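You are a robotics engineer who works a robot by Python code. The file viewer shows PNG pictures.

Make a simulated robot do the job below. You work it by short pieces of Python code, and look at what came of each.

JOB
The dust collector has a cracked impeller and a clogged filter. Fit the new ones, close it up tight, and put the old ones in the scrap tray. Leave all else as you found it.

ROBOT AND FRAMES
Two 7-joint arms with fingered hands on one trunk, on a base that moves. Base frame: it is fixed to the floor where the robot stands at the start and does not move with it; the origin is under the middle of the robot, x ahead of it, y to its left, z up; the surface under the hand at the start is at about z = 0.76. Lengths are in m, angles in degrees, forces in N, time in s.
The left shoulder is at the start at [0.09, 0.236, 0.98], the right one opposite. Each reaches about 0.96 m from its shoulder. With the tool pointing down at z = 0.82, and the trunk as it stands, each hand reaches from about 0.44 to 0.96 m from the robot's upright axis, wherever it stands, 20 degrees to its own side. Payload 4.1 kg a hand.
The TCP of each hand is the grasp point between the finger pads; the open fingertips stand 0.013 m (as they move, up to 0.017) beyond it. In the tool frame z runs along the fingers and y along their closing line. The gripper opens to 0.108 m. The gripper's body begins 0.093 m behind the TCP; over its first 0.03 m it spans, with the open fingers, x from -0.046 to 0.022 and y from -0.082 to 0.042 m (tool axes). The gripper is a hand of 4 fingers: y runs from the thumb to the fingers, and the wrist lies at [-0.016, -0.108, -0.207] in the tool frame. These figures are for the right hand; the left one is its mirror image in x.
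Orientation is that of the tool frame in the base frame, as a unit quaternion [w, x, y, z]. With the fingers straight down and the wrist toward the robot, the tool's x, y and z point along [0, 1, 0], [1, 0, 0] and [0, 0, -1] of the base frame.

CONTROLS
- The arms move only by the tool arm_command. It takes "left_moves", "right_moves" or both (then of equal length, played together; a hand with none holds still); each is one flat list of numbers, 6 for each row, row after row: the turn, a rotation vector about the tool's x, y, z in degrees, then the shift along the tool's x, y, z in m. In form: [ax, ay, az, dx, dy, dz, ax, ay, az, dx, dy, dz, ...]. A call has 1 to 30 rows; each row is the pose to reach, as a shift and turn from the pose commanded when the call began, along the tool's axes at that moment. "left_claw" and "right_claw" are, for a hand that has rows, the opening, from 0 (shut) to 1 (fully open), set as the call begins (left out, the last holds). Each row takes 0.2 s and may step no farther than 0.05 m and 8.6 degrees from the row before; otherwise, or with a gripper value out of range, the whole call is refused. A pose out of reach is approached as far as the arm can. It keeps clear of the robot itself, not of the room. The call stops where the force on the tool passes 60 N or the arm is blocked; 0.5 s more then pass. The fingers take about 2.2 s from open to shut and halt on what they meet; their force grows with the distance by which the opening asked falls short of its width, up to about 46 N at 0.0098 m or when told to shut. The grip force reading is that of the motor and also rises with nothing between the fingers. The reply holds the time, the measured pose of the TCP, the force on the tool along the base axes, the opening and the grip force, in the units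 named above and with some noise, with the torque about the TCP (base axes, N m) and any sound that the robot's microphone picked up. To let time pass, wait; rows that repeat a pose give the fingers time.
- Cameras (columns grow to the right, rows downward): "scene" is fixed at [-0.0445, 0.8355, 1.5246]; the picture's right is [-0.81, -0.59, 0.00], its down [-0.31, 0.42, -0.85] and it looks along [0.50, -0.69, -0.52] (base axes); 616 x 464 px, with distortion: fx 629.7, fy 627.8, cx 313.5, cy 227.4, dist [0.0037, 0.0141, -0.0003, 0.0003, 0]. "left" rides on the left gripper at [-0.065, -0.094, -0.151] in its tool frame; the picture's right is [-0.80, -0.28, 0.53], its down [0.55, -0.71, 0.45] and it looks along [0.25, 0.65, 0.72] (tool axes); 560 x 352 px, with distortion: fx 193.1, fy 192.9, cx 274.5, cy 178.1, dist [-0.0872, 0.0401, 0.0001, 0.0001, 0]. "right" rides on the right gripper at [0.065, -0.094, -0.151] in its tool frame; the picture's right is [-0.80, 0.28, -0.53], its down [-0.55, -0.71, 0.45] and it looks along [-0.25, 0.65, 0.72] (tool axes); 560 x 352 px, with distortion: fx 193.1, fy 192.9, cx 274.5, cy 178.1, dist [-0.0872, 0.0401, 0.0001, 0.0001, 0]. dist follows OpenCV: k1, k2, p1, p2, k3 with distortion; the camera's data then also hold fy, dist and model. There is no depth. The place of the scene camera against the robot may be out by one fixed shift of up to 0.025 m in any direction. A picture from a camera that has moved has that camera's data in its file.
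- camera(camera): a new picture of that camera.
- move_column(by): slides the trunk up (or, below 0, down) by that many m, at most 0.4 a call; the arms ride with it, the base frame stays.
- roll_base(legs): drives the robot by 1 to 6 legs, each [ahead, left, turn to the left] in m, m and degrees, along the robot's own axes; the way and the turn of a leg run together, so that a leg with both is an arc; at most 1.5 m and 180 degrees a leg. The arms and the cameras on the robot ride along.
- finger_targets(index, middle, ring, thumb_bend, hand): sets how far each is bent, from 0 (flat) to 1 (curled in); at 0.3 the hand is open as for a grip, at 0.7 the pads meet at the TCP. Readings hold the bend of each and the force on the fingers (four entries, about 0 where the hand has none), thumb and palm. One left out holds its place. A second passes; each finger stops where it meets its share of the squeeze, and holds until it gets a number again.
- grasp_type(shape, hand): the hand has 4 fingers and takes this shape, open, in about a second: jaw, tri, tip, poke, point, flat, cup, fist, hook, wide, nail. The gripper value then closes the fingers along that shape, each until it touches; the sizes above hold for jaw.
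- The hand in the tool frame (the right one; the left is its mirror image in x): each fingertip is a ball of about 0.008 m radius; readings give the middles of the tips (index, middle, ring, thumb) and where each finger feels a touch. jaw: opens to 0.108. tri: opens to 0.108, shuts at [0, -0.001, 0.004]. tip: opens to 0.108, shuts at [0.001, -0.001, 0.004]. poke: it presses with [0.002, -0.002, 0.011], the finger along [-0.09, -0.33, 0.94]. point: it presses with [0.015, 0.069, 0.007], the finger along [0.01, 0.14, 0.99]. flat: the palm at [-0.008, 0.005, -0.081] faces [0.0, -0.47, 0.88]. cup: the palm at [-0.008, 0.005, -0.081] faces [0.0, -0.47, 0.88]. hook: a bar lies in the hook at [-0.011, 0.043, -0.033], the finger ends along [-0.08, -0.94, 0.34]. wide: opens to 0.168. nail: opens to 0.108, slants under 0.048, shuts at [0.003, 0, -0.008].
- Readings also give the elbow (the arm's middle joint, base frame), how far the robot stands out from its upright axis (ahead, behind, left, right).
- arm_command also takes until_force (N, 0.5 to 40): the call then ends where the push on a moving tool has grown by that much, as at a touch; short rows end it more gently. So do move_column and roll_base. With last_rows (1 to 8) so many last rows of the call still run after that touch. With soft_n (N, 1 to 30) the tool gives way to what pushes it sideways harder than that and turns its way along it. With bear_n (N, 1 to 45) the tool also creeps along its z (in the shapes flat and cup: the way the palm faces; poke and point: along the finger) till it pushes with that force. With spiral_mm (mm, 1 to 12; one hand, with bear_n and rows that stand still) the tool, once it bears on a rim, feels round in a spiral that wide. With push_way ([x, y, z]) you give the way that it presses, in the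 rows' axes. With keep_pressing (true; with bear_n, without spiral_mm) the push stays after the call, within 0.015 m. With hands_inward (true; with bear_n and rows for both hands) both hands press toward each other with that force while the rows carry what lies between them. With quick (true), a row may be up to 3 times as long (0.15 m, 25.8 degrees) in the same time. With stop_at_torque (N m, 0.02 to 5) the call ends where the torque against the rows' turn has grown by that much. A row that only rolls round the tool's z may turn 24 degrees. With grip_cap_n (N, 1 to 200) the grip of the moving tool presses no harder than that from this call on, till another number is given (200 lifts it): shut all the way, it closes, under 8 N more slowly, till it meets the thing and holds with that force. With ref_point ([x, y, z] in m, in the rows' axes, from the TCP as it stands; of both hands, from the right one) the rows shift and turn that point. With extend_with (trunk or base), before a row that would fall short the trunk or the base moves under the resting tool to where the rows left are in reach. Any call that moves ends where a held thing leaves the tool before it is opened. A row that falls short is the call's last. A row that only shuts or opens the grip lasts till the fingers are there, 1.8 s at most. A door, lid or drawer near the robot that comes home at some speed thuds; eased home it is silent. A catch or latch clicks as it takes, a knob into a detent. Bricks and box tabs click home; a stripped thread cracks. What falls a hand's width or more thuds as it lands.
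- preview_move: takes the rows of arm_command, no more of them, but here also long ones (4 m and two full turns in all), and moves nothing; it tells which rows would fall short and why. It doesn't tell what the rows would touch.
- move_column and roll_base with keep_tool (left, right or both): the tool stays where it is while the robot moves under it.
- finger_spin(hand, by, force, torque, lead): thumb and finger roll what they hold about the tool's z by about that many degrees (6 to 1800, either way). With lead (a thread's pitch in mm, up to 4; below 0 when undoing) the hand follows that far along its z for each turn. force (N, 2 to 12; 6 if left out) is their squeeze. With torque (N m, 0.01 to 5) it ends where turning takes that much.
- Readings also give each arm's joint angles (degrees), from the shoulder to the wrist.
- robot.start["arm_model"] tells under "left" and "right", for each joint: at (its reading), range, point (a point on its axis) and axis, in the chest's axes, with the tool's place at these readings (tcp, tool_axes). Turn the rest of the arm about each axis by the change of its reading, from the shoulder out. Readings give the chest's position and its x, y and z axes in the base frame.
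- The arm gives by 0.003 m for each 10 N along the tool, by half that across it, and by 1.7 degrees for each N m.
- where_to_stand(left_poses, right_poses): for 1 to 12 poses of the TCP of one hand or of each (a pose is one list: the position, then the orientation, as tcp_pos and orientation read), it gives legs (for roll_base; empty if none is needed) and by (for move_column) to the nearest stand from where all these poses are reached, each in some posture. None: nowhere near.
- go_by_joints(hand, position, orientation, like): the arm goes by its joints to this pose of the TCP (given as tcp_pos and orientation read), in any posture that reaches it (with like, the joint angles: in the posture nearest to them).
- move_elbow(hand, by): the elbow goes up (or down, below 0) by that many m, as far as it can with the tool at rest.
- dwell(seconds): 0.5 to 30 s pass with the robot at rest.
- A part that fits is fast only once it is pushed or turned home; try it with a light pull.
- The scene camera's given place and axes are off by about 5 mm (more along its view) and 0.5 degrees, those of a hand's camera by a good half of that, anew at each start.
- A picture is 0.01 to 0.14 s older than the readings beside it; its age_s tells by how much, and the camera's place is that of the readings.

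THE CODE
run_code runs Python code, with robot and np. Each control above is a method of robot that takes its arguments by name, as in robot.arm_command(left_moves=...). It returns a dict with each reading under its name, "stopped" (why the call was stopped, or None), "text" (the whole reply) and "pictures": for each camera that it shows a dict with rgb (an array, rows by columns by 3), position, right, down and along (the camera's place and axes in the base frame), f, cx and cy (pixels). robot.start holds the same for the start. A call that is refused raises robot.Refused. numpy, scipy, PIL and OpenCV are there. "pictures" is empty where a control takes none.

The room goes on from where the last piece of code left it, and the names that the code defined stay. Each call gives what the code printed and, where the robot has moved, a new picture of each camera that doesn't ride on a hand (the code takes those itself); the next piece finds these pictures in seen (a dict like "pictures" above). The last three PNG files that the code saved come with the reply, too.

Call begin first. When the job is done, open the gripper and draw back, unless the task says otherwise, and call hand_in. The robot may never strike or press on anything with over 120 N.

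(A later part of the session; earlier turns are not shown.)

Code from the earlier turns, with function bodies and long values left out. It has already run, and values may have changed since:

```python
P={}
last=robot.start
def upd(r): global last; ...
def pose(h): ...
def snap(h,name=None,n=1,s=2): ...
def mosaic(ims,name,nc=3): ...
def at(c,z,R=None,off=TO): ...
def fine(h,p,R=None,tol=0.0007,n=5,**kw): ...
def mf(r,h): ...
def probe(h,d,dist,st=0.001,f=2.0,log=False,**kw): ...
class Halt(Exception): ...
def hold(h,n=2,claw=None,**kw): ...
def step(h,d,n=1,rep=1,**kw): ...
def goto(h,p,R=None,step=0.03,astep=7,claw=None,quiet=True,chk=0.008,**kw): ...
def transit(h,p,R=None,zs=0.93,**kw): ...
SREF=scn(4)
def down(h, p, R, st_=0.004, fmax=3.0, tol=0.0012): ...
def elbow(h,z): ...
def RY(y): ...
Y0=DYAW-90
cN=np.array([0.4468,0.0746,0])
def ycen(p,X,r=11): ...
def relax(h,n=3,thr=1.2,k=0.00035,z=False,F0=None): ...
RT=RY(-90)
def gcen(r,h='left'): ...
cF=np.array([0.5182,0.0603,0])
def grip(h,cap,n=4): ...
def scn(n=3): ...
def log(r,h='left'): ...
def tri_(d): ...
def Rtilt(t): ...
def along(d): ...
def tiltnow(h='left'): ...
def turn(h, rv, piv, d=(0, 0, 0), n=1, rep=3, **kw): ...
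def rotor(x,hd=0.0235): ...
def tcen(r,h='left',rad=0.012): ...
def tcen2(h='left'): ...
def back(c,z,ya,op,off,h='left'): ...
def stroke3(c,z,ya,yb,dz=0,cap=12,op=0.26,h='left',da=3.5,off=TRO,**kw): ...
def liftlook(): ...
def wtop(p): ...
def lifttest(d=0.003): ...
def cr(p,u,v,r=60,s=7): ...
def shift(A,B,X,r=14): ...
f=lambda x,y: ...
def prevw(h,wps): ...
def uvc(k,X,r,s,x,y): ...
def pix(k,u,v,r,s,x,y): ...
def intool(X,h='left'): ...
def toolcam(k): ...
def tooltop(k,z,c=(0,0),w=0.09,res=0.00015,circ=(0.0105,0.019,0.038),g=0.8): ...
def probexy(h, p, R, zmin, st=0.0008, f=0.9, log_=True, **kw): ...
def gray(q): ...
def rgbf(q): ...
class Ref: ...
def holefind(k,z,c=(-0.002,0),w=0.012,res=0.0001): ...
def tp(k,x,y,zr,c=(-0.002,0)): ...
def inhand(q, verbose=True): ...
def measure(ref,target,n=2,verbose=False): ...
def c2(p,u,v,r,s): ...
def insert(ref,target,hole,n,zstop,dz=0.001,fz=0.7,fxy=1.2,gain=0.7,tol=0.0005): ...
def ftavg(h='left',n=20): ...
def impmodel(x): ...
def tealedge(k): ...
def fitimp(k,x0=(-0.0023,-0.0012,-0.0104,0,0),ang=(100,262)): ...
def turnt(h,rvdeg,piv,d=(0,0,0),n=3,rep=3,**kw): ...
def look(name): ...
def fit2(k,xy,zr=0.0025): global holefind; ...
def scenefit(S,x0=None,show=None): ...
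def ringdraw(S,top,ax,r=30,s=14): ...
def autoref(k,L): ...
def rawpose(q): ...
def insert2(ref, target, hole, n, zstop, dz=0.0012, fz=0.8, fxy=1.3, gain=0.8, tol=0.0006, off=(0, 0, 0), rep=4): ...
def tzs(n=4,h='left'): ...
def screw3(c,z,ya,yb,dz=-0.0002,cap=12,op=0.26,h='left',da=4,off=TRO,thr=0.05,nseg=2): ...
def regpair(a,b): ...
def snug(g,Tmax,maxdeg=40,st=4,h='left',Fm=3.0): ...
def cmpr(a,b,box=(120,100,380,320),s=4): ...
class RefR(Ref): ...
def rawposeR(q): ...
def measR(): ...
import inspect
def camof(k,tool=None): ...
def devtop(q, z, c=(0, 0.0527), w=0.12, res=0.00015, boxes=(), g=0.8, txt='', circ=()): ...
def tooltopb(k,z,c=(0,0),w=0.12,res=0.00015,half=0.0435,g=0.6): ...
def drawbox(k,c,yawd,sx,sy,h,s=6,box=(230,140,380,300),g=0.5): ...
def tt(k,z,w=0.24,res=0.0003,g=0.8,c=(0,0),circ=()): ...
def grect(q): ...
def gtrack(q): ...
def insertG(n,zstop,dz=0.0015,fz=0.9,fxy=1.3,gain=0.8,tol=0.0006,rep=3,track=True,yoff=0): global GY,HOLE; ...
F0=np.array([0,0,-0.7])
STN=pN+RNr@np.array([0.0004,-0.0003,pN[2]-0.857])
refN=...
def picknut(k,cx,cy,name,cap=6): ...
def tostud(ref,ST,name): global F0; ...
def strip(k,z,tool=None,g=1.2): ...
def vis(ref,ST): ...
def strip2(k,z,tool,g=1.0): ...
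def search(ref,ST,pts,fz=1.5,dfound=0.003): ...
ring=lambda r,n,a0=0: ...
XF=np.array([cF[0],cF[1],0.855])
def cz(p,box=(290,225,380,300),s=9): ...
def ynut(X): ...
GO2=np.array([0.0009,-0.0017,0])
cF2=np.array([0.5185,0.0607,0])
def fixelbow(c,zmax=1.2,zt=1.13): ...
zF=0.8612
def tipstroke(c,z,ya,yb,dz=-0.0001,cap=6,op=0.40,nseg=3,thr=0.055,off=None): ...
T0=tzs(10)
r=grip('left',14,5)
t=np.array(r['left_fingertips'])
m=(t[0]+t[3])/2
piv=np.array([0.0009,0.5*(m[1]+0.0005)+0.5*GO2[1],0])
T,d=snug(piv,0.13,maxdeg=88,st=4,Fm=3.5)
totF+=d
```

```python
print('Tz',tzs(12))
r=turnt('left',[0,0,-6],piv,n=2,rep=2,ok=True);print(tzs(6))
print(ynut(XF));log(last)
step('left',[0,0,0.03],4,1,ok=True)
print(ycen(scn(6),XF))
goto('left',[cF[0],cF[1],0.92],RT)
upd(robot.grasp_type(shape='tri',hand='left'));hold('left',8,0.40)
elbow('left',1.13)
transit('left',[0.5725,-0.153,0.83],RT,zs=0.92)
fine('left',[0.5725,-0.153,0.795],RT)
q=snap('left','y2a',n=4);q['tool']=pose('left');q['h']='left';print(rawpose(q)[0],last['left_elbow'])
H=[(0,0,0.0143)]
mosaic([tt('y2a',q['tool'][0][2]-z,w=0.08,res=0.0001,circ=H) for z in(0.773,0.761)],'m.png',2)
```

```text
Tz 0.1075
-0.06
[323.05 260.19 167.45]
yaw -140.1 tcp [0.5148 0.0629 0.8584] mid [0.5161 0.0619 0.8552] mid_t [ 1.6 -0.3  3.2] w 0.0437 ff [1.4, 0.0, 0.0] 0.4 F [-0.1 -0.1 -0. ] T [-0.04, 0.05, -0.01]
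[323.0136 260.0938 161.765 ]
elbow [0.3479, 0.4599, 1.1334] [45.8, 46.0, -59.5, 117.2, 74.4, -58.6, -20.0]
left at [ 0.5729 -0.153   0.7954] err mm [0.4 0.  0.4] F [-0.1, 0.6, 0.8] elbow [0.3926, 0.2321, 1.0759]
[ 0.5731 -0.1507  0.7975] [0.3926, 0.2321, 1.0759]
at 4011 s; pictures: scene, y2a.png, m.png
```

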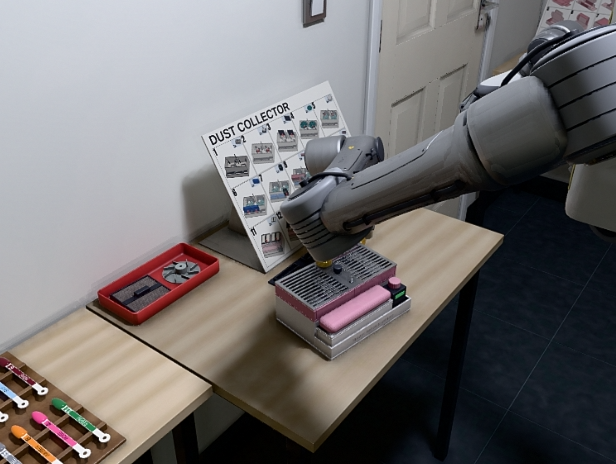

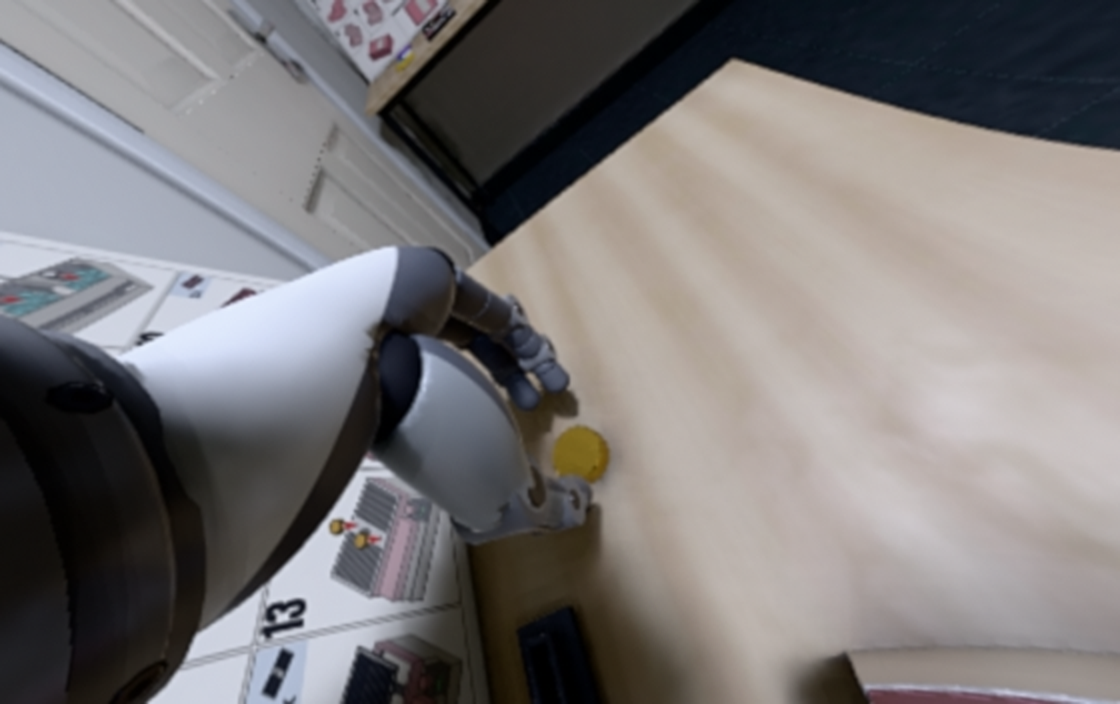

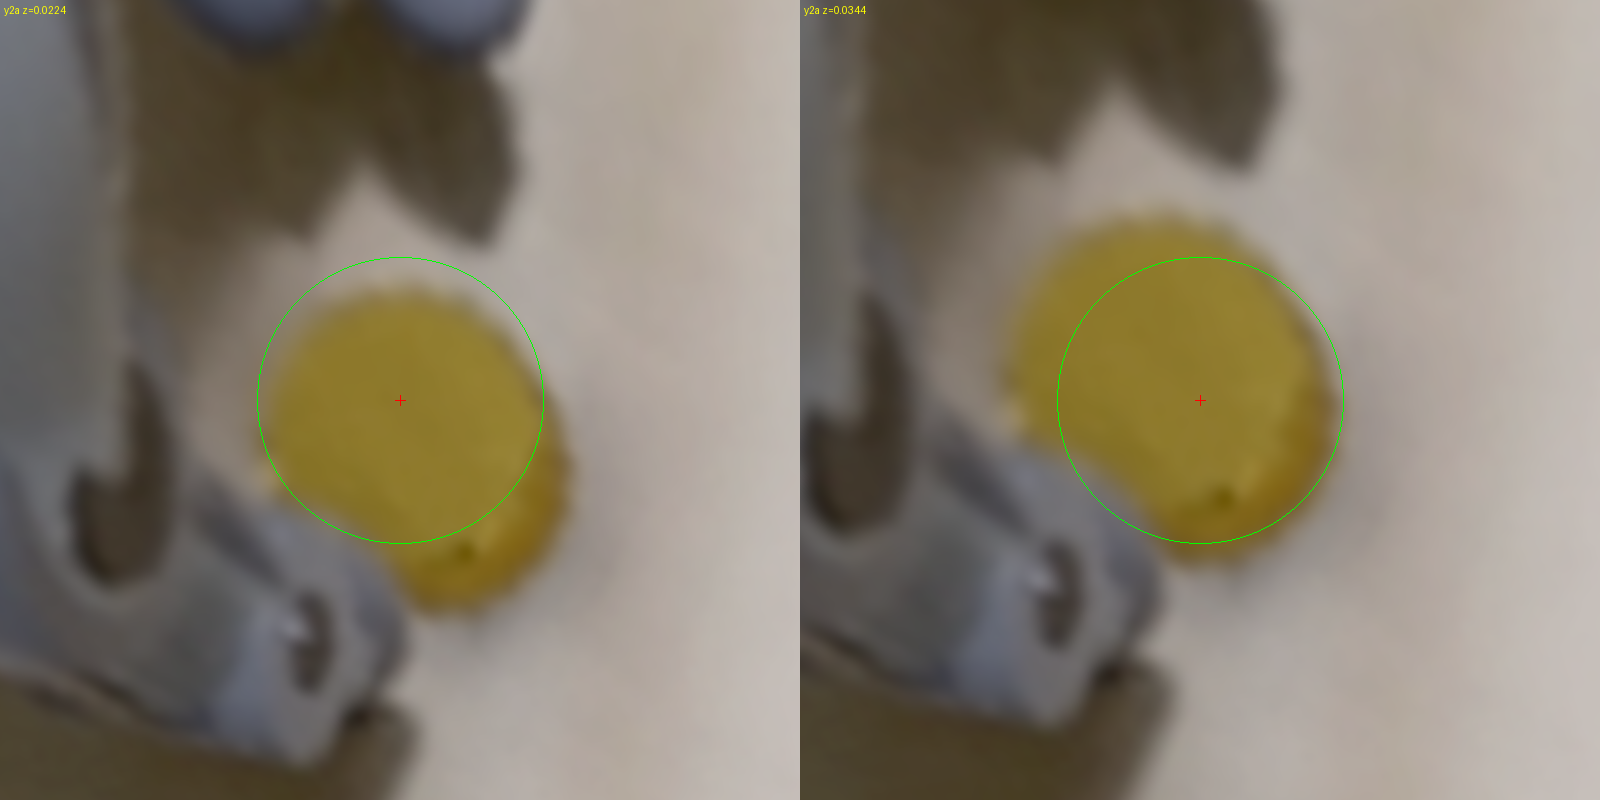

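```python
picknut('y2a',0.0008,-0.0021,'y2',cap=7)
```

```text
nut at [ 0.5738 -0.1498  0.7964]
   [0.5736, -0.1512, 0.7764] [ 0.  -0.5 -0.4] [0.0, 0.1, 0.0, 0.0, 0.0, 0.0]
   [0.5731, -0.1508, 0.7742] [ 0.  -0.5  0.1] [0.0, 0.0, 0.1, 0.0, 0.1, 0.0]
   [0.5736, -0.1509, 0.774] [-0.3 -0.4  0.1] [0.0, 0.0, 0.0, 0.0, 0.0, 0.0]
   [0.5738, -0.1512, 0.7726] [ 0.2 -0.2 -0.1] [0.0, 0.0, 0.0, 0.0, 0.1, 0.0]
   [0.5746, -0.1484, 0.7738] [-0.1 -0.4  0.5] [0.1, 0.0, 0.0, 0.0, 0.1, 0.0]
   [0.5748, -0.1499, 0.7724] [ 0.2 -0.2  2.6] [2.1, 0.1, 0.1, 0.1, 0.0, 0.1]
yaw -90.0 tcp [ 0.573  -0.1495  0.7719] mid [ 0.5683 -0.1466  0.7682] mid_t [-4.8 -2.8  3.6] w 0.0208 ff [2.8, 3.8, 0.1] 6.0 F [-0.  -0.2  1.1] T [-0.04, 0.02, -0.03]
[[-0.0106, 0.0151, 0.0045], [0.009, 0.0173, 0.0035], [0.0268, -0.0061, -0.07], [0.0011, -0.0208, 0.0028]] [[-0.0054, 0.0122, 0.0055], [0.0081, 0.0125, 0.0041], None, [0.0003, -0.0149, 0.0027]]
yaw -90.0 tcp [ 0.5718 -0.1516  0.792 ] mid [ 0.5671 -0.1487  0.7884] mid_t [-4.8 -2.8  3.6] w 0.0191 ff [2.5, 4.2, 0.0] 6.5 F [ 0.6 -0.2 -0.6] T [0.04, 0.04, -0.02]
[[-0.0106, 0.0151, 0.0045], [0.009, 0.0173, 0.0035], [0.0268, -0.0046, -0.0713], [0.0011, -0.0208, 0.0028]] [[-0.0066, 0.0111, 0.0044], [0.0072, 0.0121, 0.004], None, [0.0008, -0.0144, 0.002]] 4027.2
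touch centre [ 0.0013 -0.0006  0.    ]
at 4027 s; pictures: scene, y2c.png, y2d.png, m.png
```

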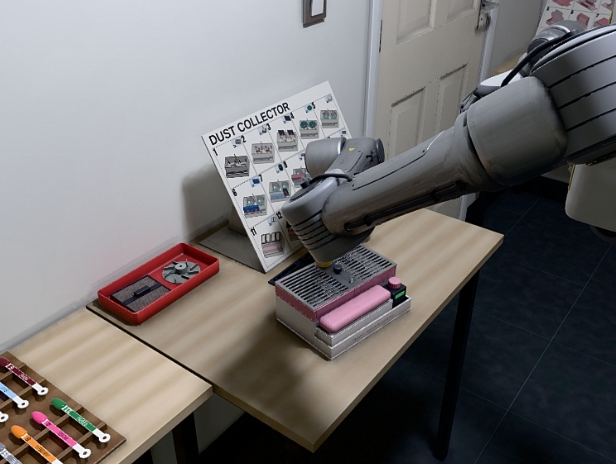

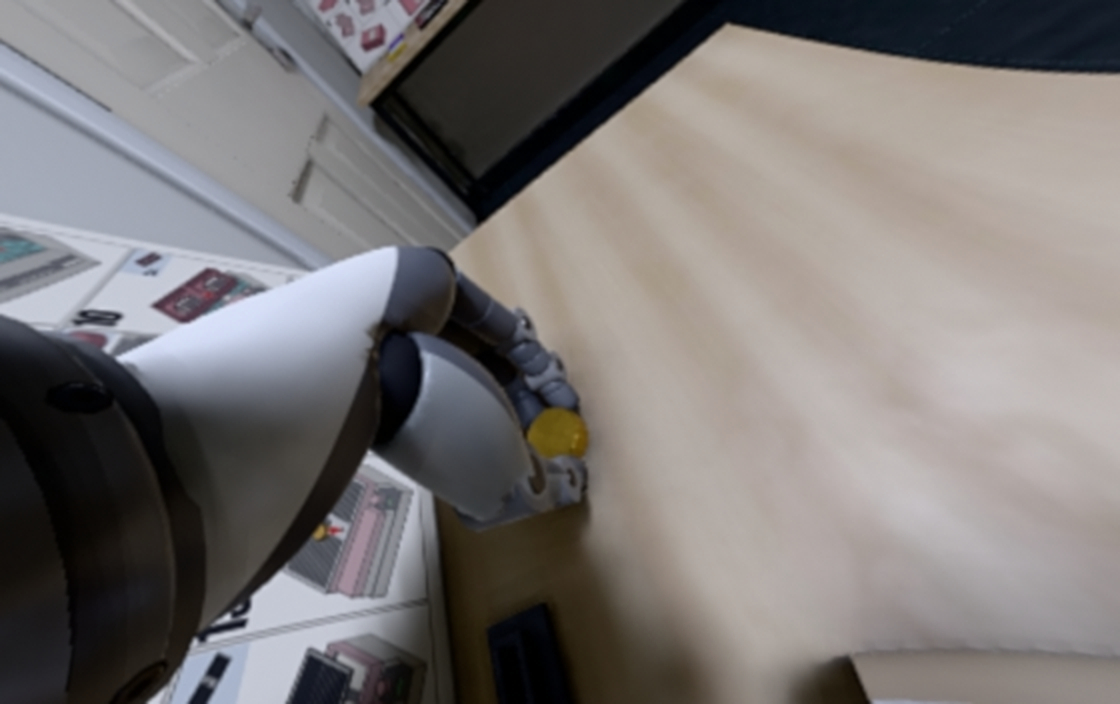

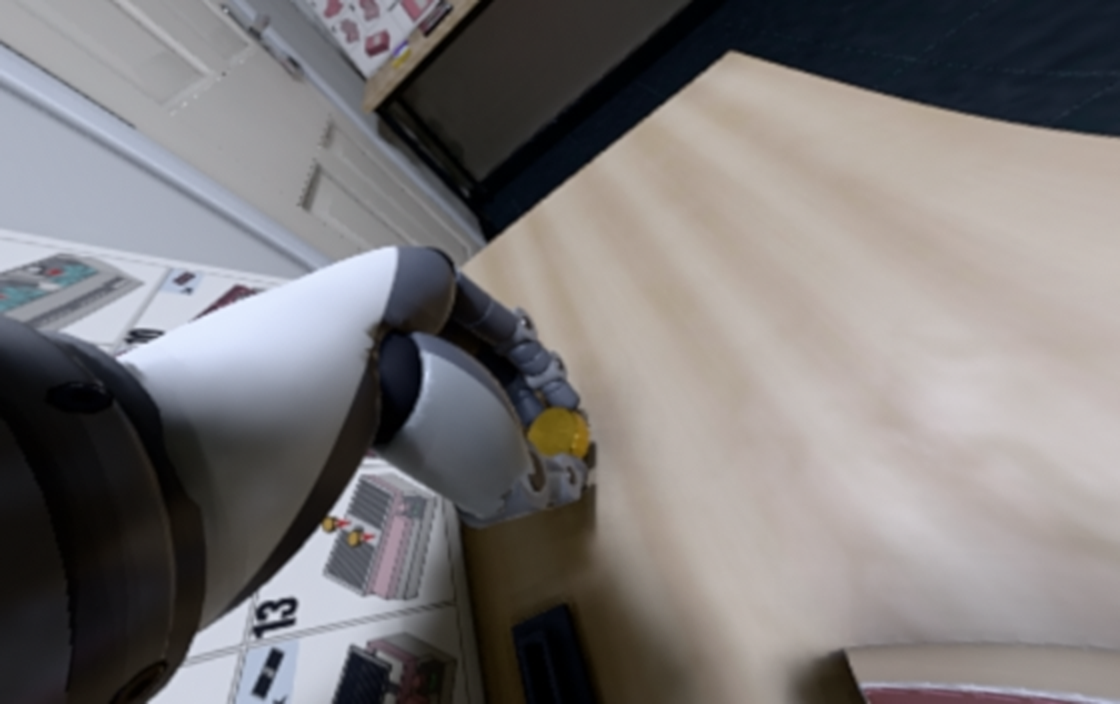

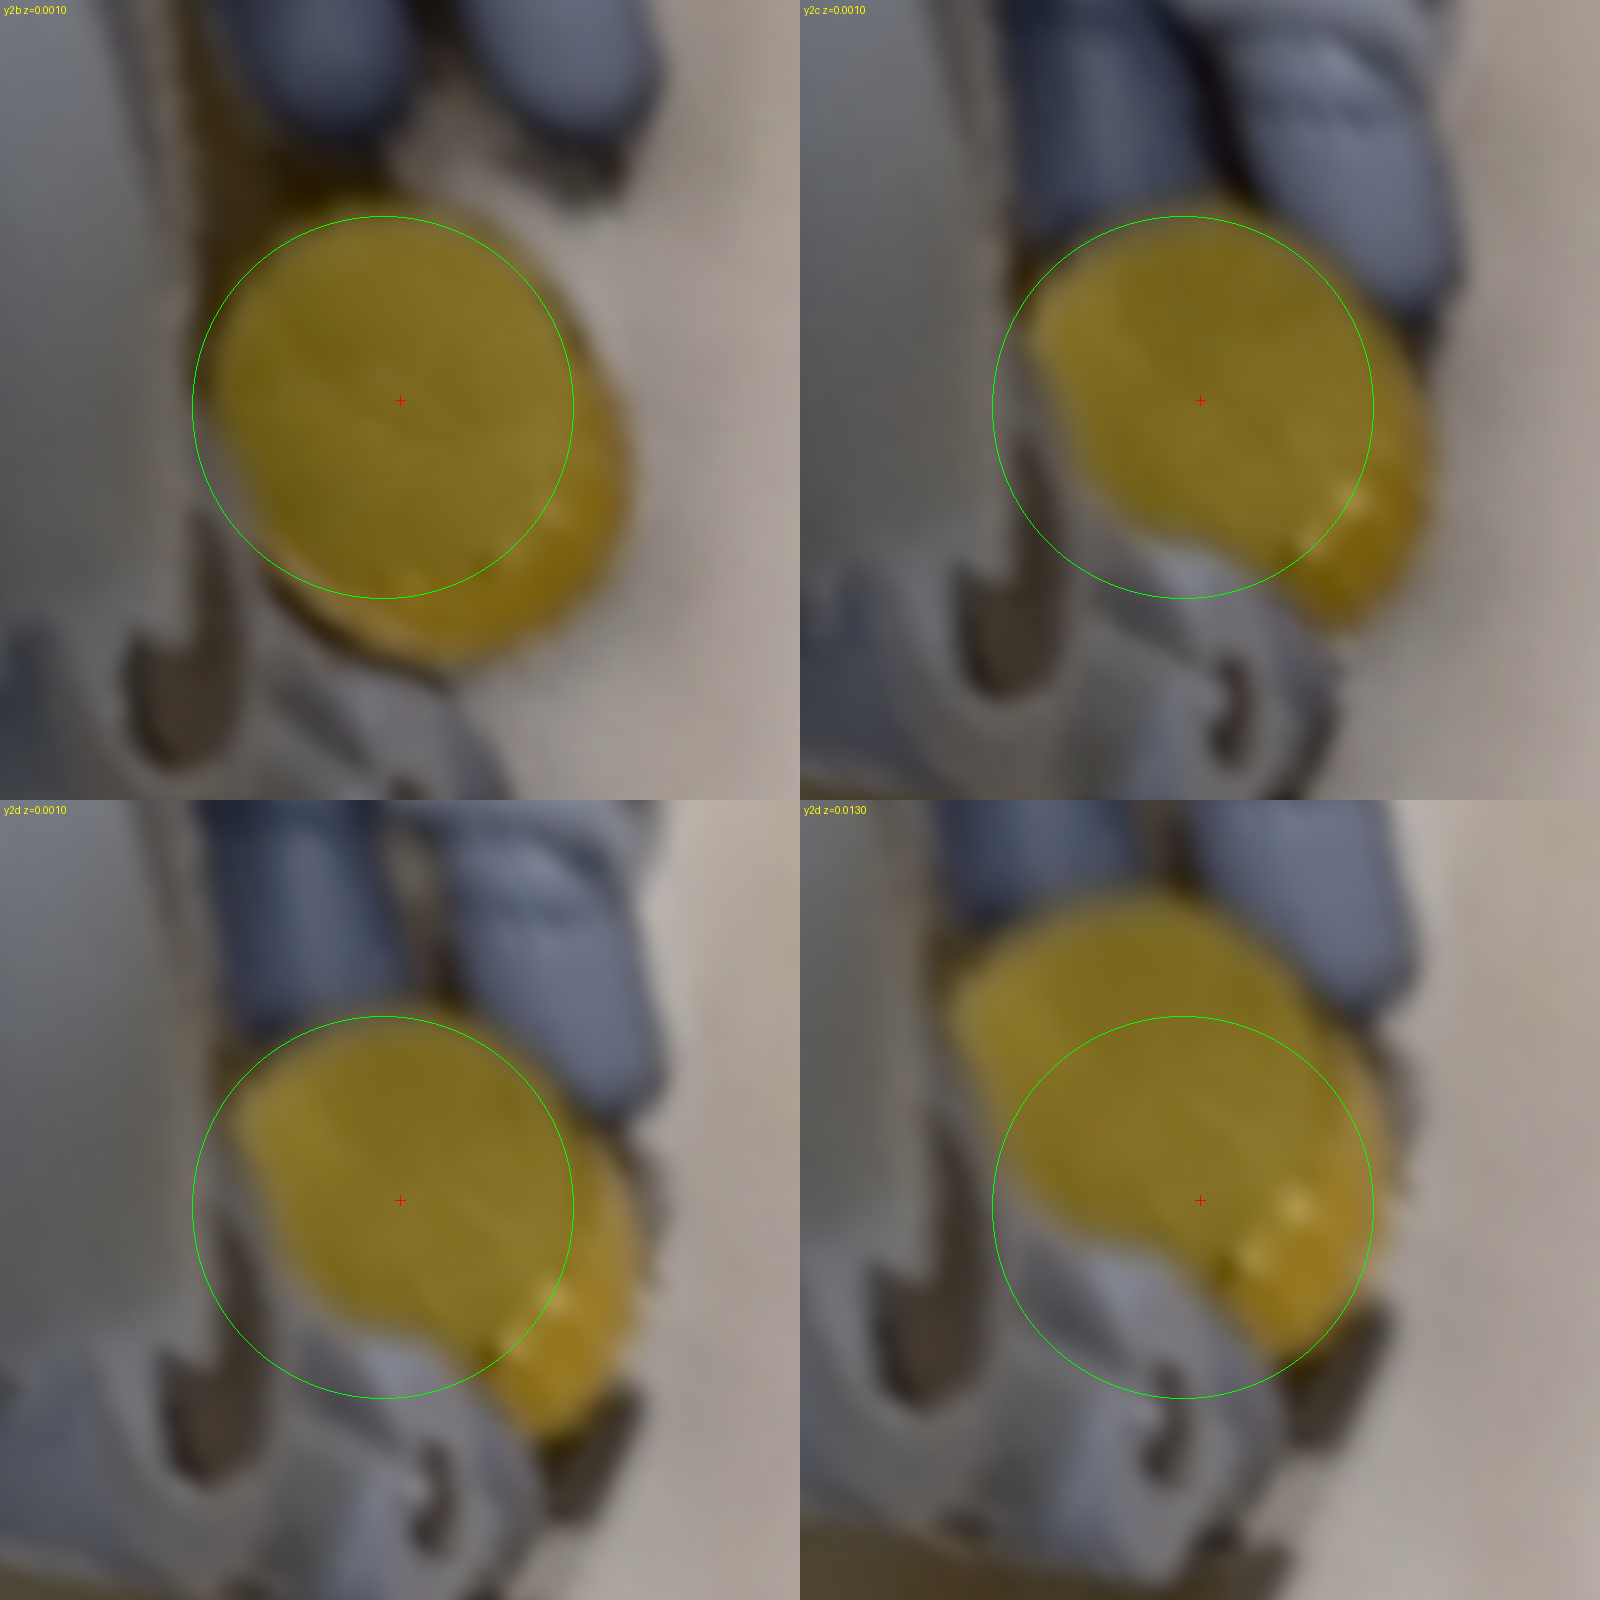

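```python
NUT=np.array([-0.0006,-0.0012,0.013])
tostud(refN,STN,'y2e')
q,e,pp,F=insert2(refN,STN,NUT,14,0.0095,dz=0.0013,rep=3,fz=0.9,fxy=1.6,gain=0.7,tol=0.0008)
P['y2f']=q;H=[(0.0001,0.0003,0.0143)];log(last);print(last['left_touch'])
mosaic([tt('y2f',z,w=0.06,res=0.000075,circ=H) for z in(0.001,0.013)],'m.png',2)
```

```text
yaw -80.6 tcp [0.448  0.078  0.8747] mid [0.4429 0.08   0.871 ] mid_t [-4.8 -2.8  3.6] w 0.0193 ff [2.1, 4.6, 0.0] 6.5 F [ 0.   1.2 -0.2] T [0.0, -0.03, 0.02]
4032.8 [[-0.0106, 0.0151, 0.0045], [0.0099, 0.0168, 0.0031], [0.0268, -0.0046, -0.0713], [0.0011, -0.0208, 0.0028]] [[-0.0058, 0.0105, 0.0039], [0.0081, 0.0121, 0.0044], None, [0.0014, -0.0142, 0.0022]]
  n 8 of 8 res px [0.09 0.05 3.36 0.28 0.11 0.17 0.27 0.05] ncc [1.0, 0.98, 0.92, 0.97, 0.99, 0.99, 0.99, 0.98] dp [ 0.9  0.5 -0.6] dr [0.22 0.21 0.19]
[0.4495 0.0777 0.8752] [  0.2098  -0.0283 -80.4039] err [-1.2 -3.1 -5.2] [-0.23 -0.03 -0.61]
t 4035.2 vis [0.4485 0.0757 0.8746] err [-0.2 -1.1] depth -4.6 F [ 0.7 -0.2 -0.2] ff [1.9, 4.4] 6.2 w 0.02
t 4036.3 vis [0.4486 0.075  0.8738] err [-0.3 -0.4] depth -3.8 F [ 0.2  0.1 -0.1] ff [2.0, 4.4] 6.2 w 0.0203
t 4037.4 vis [0.4481 0.0752 0.8727] err [ 0.1 -0.6] depth -2.7 F [0.2 0.  0. ] ff [1.8, 4.7] 6.4 w 0.0197
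t 4038.5 vis [0.449  0.0747 0.8715] err [-0.7 -0. ] depth -1.5 F [0.1 0.4 0.1] ff [1.8, 5.0] 6.6 w 0.0206
t 4039.6 vis [0.4486 0.0742 0.8704] err [-0.4  0.4] depth -0.4 F [ 0.5  0.  -0.2] ff [1.9, 5.0] 6.6 w 0.0201
t 4040.7 vis [0.4478 0.0746 0.8696] err [0.4 0.1] depth 0.4 F [ 0.1 -0.1  0. ] ff [1.7, 4.8] 6.4 w 0.0201
t 4041.8 vis [0.4486 0.0753 0.8688] err [-0.3 -0.6] depth 1.2 F [ 0.4 -0.6  0.9] ff [1.8, 5.2] 6.4 w 0.0202
yaw -80.6 tcp [0.447  0.0745 0.8681] mid [0.4419 0.0765 0.8644] mid_t [-4.8 -2.8  3.6] w 0.0204 ff [1.8, 5.2, 0.0] 6.3 F [ 0.2 -0.6  0.3] T [-0.02, 0.01, 0.03]
[[-0.0057, 0.0102, 0.0027], [0.0069, 0.0118, 0.0036], None, [0.0013, -0.0154, 0.0022]]
at 4043 s; pictures: scene, y2e.png, m.png
```

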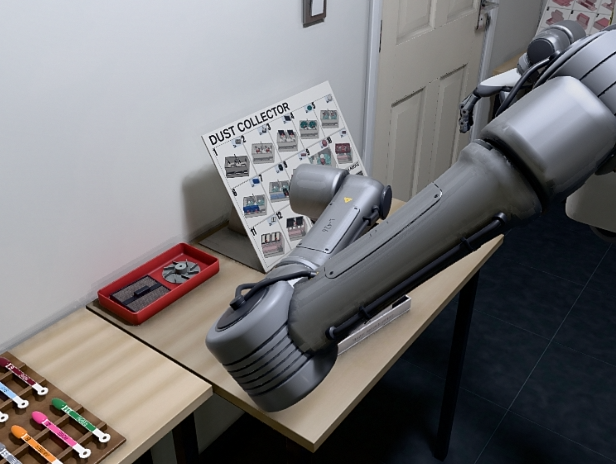

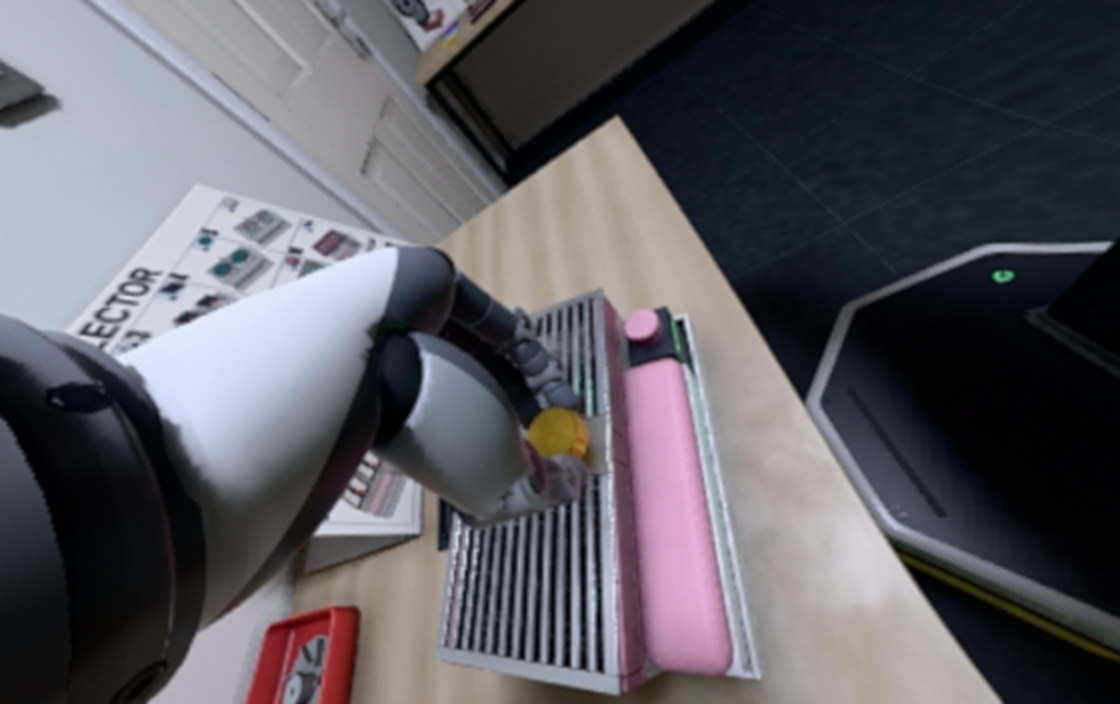

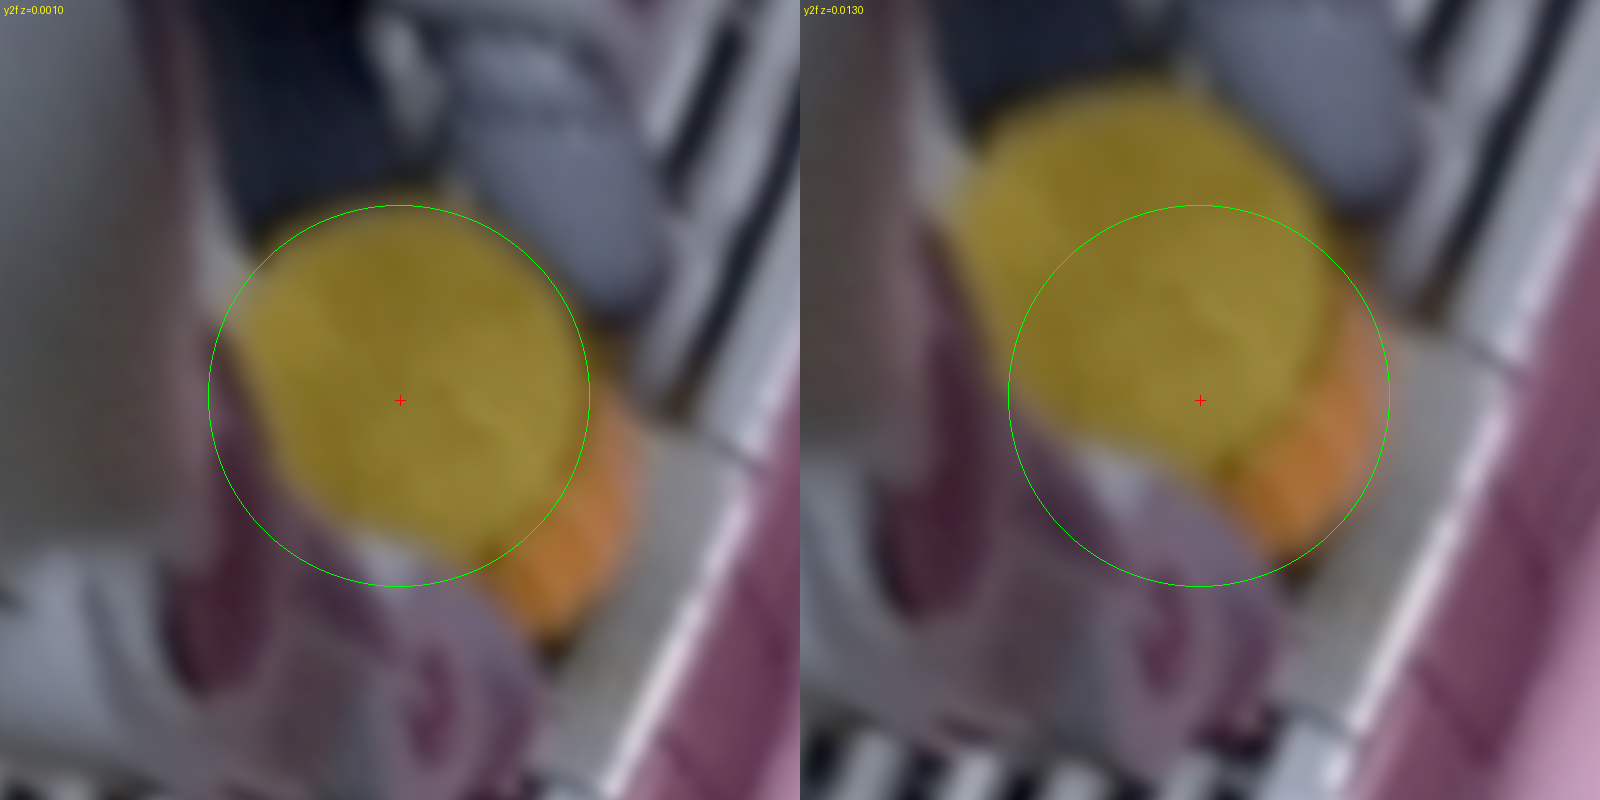

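```python
q,e,F=search(refN,STN,[(0.0005,-0.0002),(0.0009,-0.0009),(0.0013,-0.0012)]+ring(0.0017,12,-45),dfound=0.0033)
P['y2g']=q;print(e)
mosaic([tt('y2g',z,w=0.06,res=0.000075,circ=H) for z in(0.001,0.013)],'m.png',2)
```

```text
t 4044.4 off [0.6 0.1] depth 2.0 F [0.3 0.4 0.1] ff [1.8, 5.1] 6.8 w 0.0207 
t 4045.5 off [1.2 0.1] depth 2.7 F [ 0.3  0.  -0.2] ff [2.4, 4.7] 6.6 w 0.0208 stay
t 4046.6 off [1.3 0. ] depth 2.9 F [ 0.3  0.  -0.2] ff [2.2, 4.1] 5.7 w 0.0213 stay
t 4047.7 off [0.7 0.2] depth 3.8 F [ 0.2 -0.1  0.1] ff [2.3, 4.5] 6.1 w 0.0203 stay
[-0.0007 -0.0002  0.0038]
at 4048 s; pictures: scene, m.png
```

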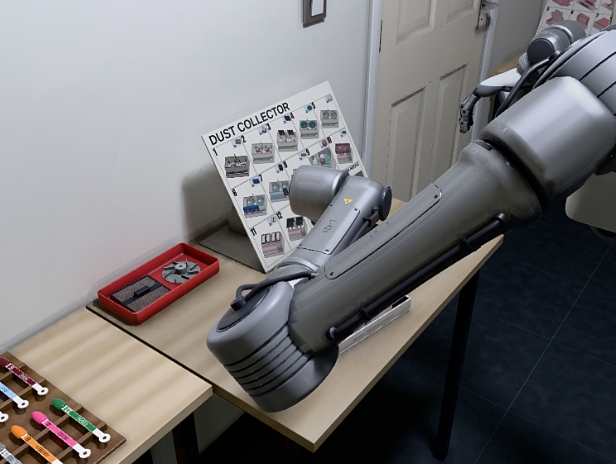

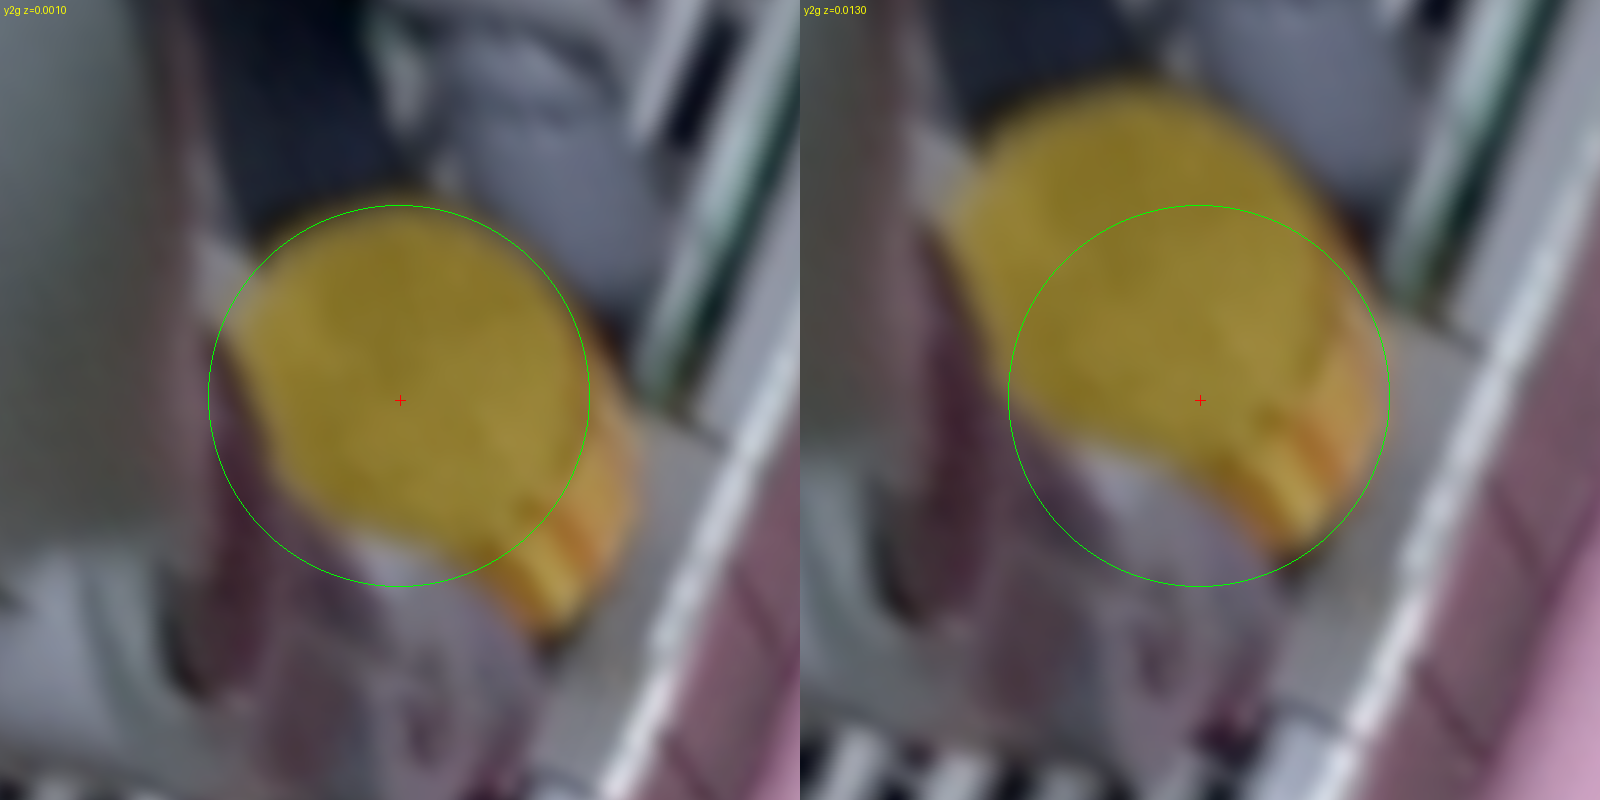

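```python
F=np.zeros(3)
for i in range(8):
    d=np.array([F[0]*0.0003,F[1]*0.0003,-0.001]) if np.linalg.norm(F[:2])>0.7 else np.array([0,0,-0.001])
    r=step('left',d,1,3,ok=True);F=mf(r,'left')-F0;q,e=vis(refN,STN)
    print('off',(-e[:2]*1000).round(1),'depth %.1f'%(e[2]*1000),'F',F.round(1),pose('left')[0],r['left_finger forces'],r['left_grip_width'])
    if F[2]>1.3 or e[2]>0.0098 or np.linalg.norm(F[:2])>3: break
P['y2h']=q;print(last['left_touch'])
mosaic([tt('y2h',z,w=0.06,res=0.000075,circ=H) for z in(0.001,0.013)],'m.png',2)
```

```text
off [ 0.9 -0. ] depth 4.2 F [ 0.1  0.  -0.1] [0.448  0.0722 0.8647] [2.0, 5.0, 0.0, 0.1, 6.4, 0.1] 0.0195
off [ 0.6 -0. ] depth 6.5 F [ 0.8  0.3 -1. ] [0.4468 0.0729 0.8623] [1.2, 4.2, 0.0, 0.0, 6.1, 0.0] 0.0191
off [0.4 0.6] depth 6.6 F [ 1.5 -0.   1.1] [0.447  0.0728 0.8619] [1.8, 5.0, 0.1, 0.0, 6.0, 0.0] 0.0204
off [ 1.  -0.1] depth 7.2 F [-1.2 -0.   1.8] [0.4474 0.0727 0.8616] [2.3, 4.4, 0.0, 0.0, 6.4, 0.0] 0.0207
[[-0.0057, 0.0107, 0.0038], [0.0073, 0.0114, 0.0046], None, [0.0013, -0.015, 0.0022]]
at 4053 s; pictures: scene, m.png
```

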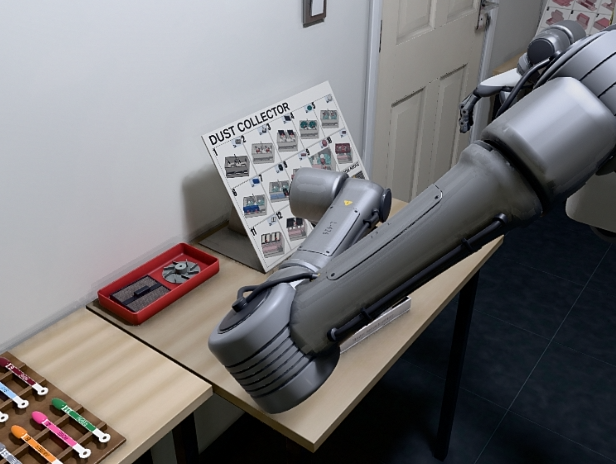

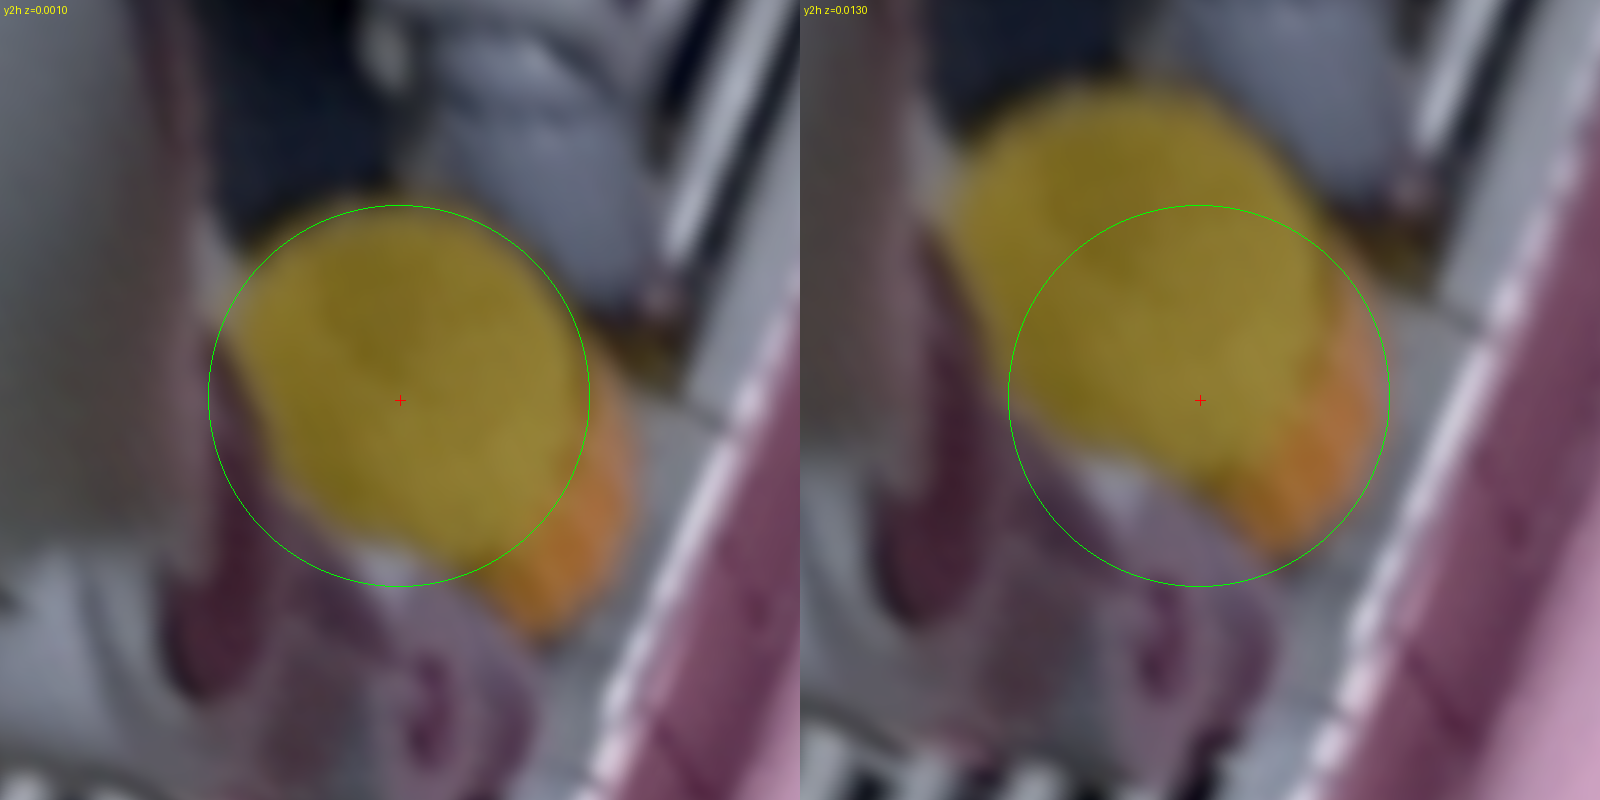

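```python
r=hold('left',4,0.0,grip_cap_n=10,ok=True);log(r)
for i in range(4):
    g=tcen(last,rad=0.0138);g=0.5*g+0.5*np.array([0.0008,-0.0012,0])
    r=turnt('left',[0,0,15],g,n=3,rep=3,ok=True);log(r);print('  g',g)
    F=mf(r,'left')-F0
    if np.linalg.norm(F[:2])>1.3: r=step('left',[F[0]*0.00025,F[1]*0.00025,0],1,3,ok=True);print('  relax',mf(r,'left')-F0)
    F=mf(last,'left')-F0
    if F[2]<0.8 and i<3: r=step('left',[0,0,-0.0005],1,3,ok=True);print('  down',mf(r,'left')-F0)
    if np.linalg.norm(F[:2])>3.5: break
for i in range(4):
    r=step('left',[0,0,0.0006],1,3,ok=True);F=mf(r,'left')-F0;print(pose('left')[0],F.round(1))
    if F[2]<-1.5: break
if F[2]>-1.0:
    print('not caught');probe('left',[0,0,-1],0.004,st=0.0007,f=1.0)
else:
    r=step('left',[0,0,-0.0006],1,3,ok=True);print(mf(r,'left')-F0)
r=hold('left',4,0.38,ok=True);log(r)
r=step('left',[0,0,0.03],4,1,ok=True)
S=scn(5);XN=np.array([cN[0],cN[1],0.855]);print('ycen',ycen(S,XN),'seated (351.3,277.9)');P['Sy2']=S
mosaic([cz(S),cz(SREF)],'m.png',2)
```

```text
yaw -80.6 tcp [0.4475 0.0729 0.8615] mid [0.4423 0.0758 0.8581] mid_t [-4.7 -3.7  3.4] w 0.0206 ff [3.3, 5.7, 0.1] 9.2 F [-1.7  0.1  1. ] T [-0.09, -0.01, 0.02]
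yaw -95.7 tcp [0.4471 0.0733 0.8622] mid [0.4428 0.0774 0.8588] mid_t [-4.7 -3.7  3.4] w 0.0206 ff [2.9, 6.0, 0.0] 9.7 F [-1.5  1.1  3. ] T [-0.05, -0.04, 0.05]
  g [ 0.0015 -0.0013  0.    ]
  relax [-0.73  1.78  2.86]
yaw -110.3 tcp [0.4472 0.0741 0.8616] mid [0.4437 0.0786 0.8578] mid_t [-4.8 -3.   3.8] w 0.0205 ff [3.5, 6.7, 0.0] 8.4 F [-1.3 -0.2  2. ] T [-0.07, -0.02, 0.02]
  g [ 0.0013 -0.0011  0.    ]
yaw -125.5 tcp [0.447  0.0743 0.8614] mid [0.4449 0.0795 0.8576] mid_t [-4.8 -3.   3.8] w 0.0205 ff [3.1, 5.9, 0.0] 9.6 F [-0.8  1.4  2.1] T [-0.05, 0.03, 0.03]
  g [ 0.001  -0.0013  0.    ]
  relax [-0.45  1.83  2.89]
yaw -140.7 tcp [0.4471 0.0752 0.8601] mid [0.4469 0.0811 0.8568] mid_t [-4.7 -3.6  3.3] w 0.0206 ff [3.0, 6.9, 0.1] 8.5 F [-0.8  0.1  2.2] T [-0.07, 0.06, 0.03]
  g [ 0.001  -0.0011  0.    ]
[0.4471 0.0752 0.8601] [-0.5 -0.8  3.1]
[0.4472 0.075  0.8605] [-0.3  0.9  0.1]
[0.4472 0.0749 0.8605] [-0.3  1.9  0.7]
[0.4468 0.0753 0.8619] [ 0.6  1.1 -2.1]
[ 0.28  2.02 -0.84]
yaw -140.8 tcp [0.4468 0.0726 0.8619] mid [0.4447 0.0753 0.8585] mid_t [-3.4 -0.   3.4] w 0.0413 ff [0.0, 0.0, 0.0] 0.0 F [ 0.   0.6 -0.4] T [-0.01, 0.04, 0.02]
ycen [351.4296 276.0922 190.1472] seated (351.3,277.9)
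at 4073 s; pictures: scene, m.png
```

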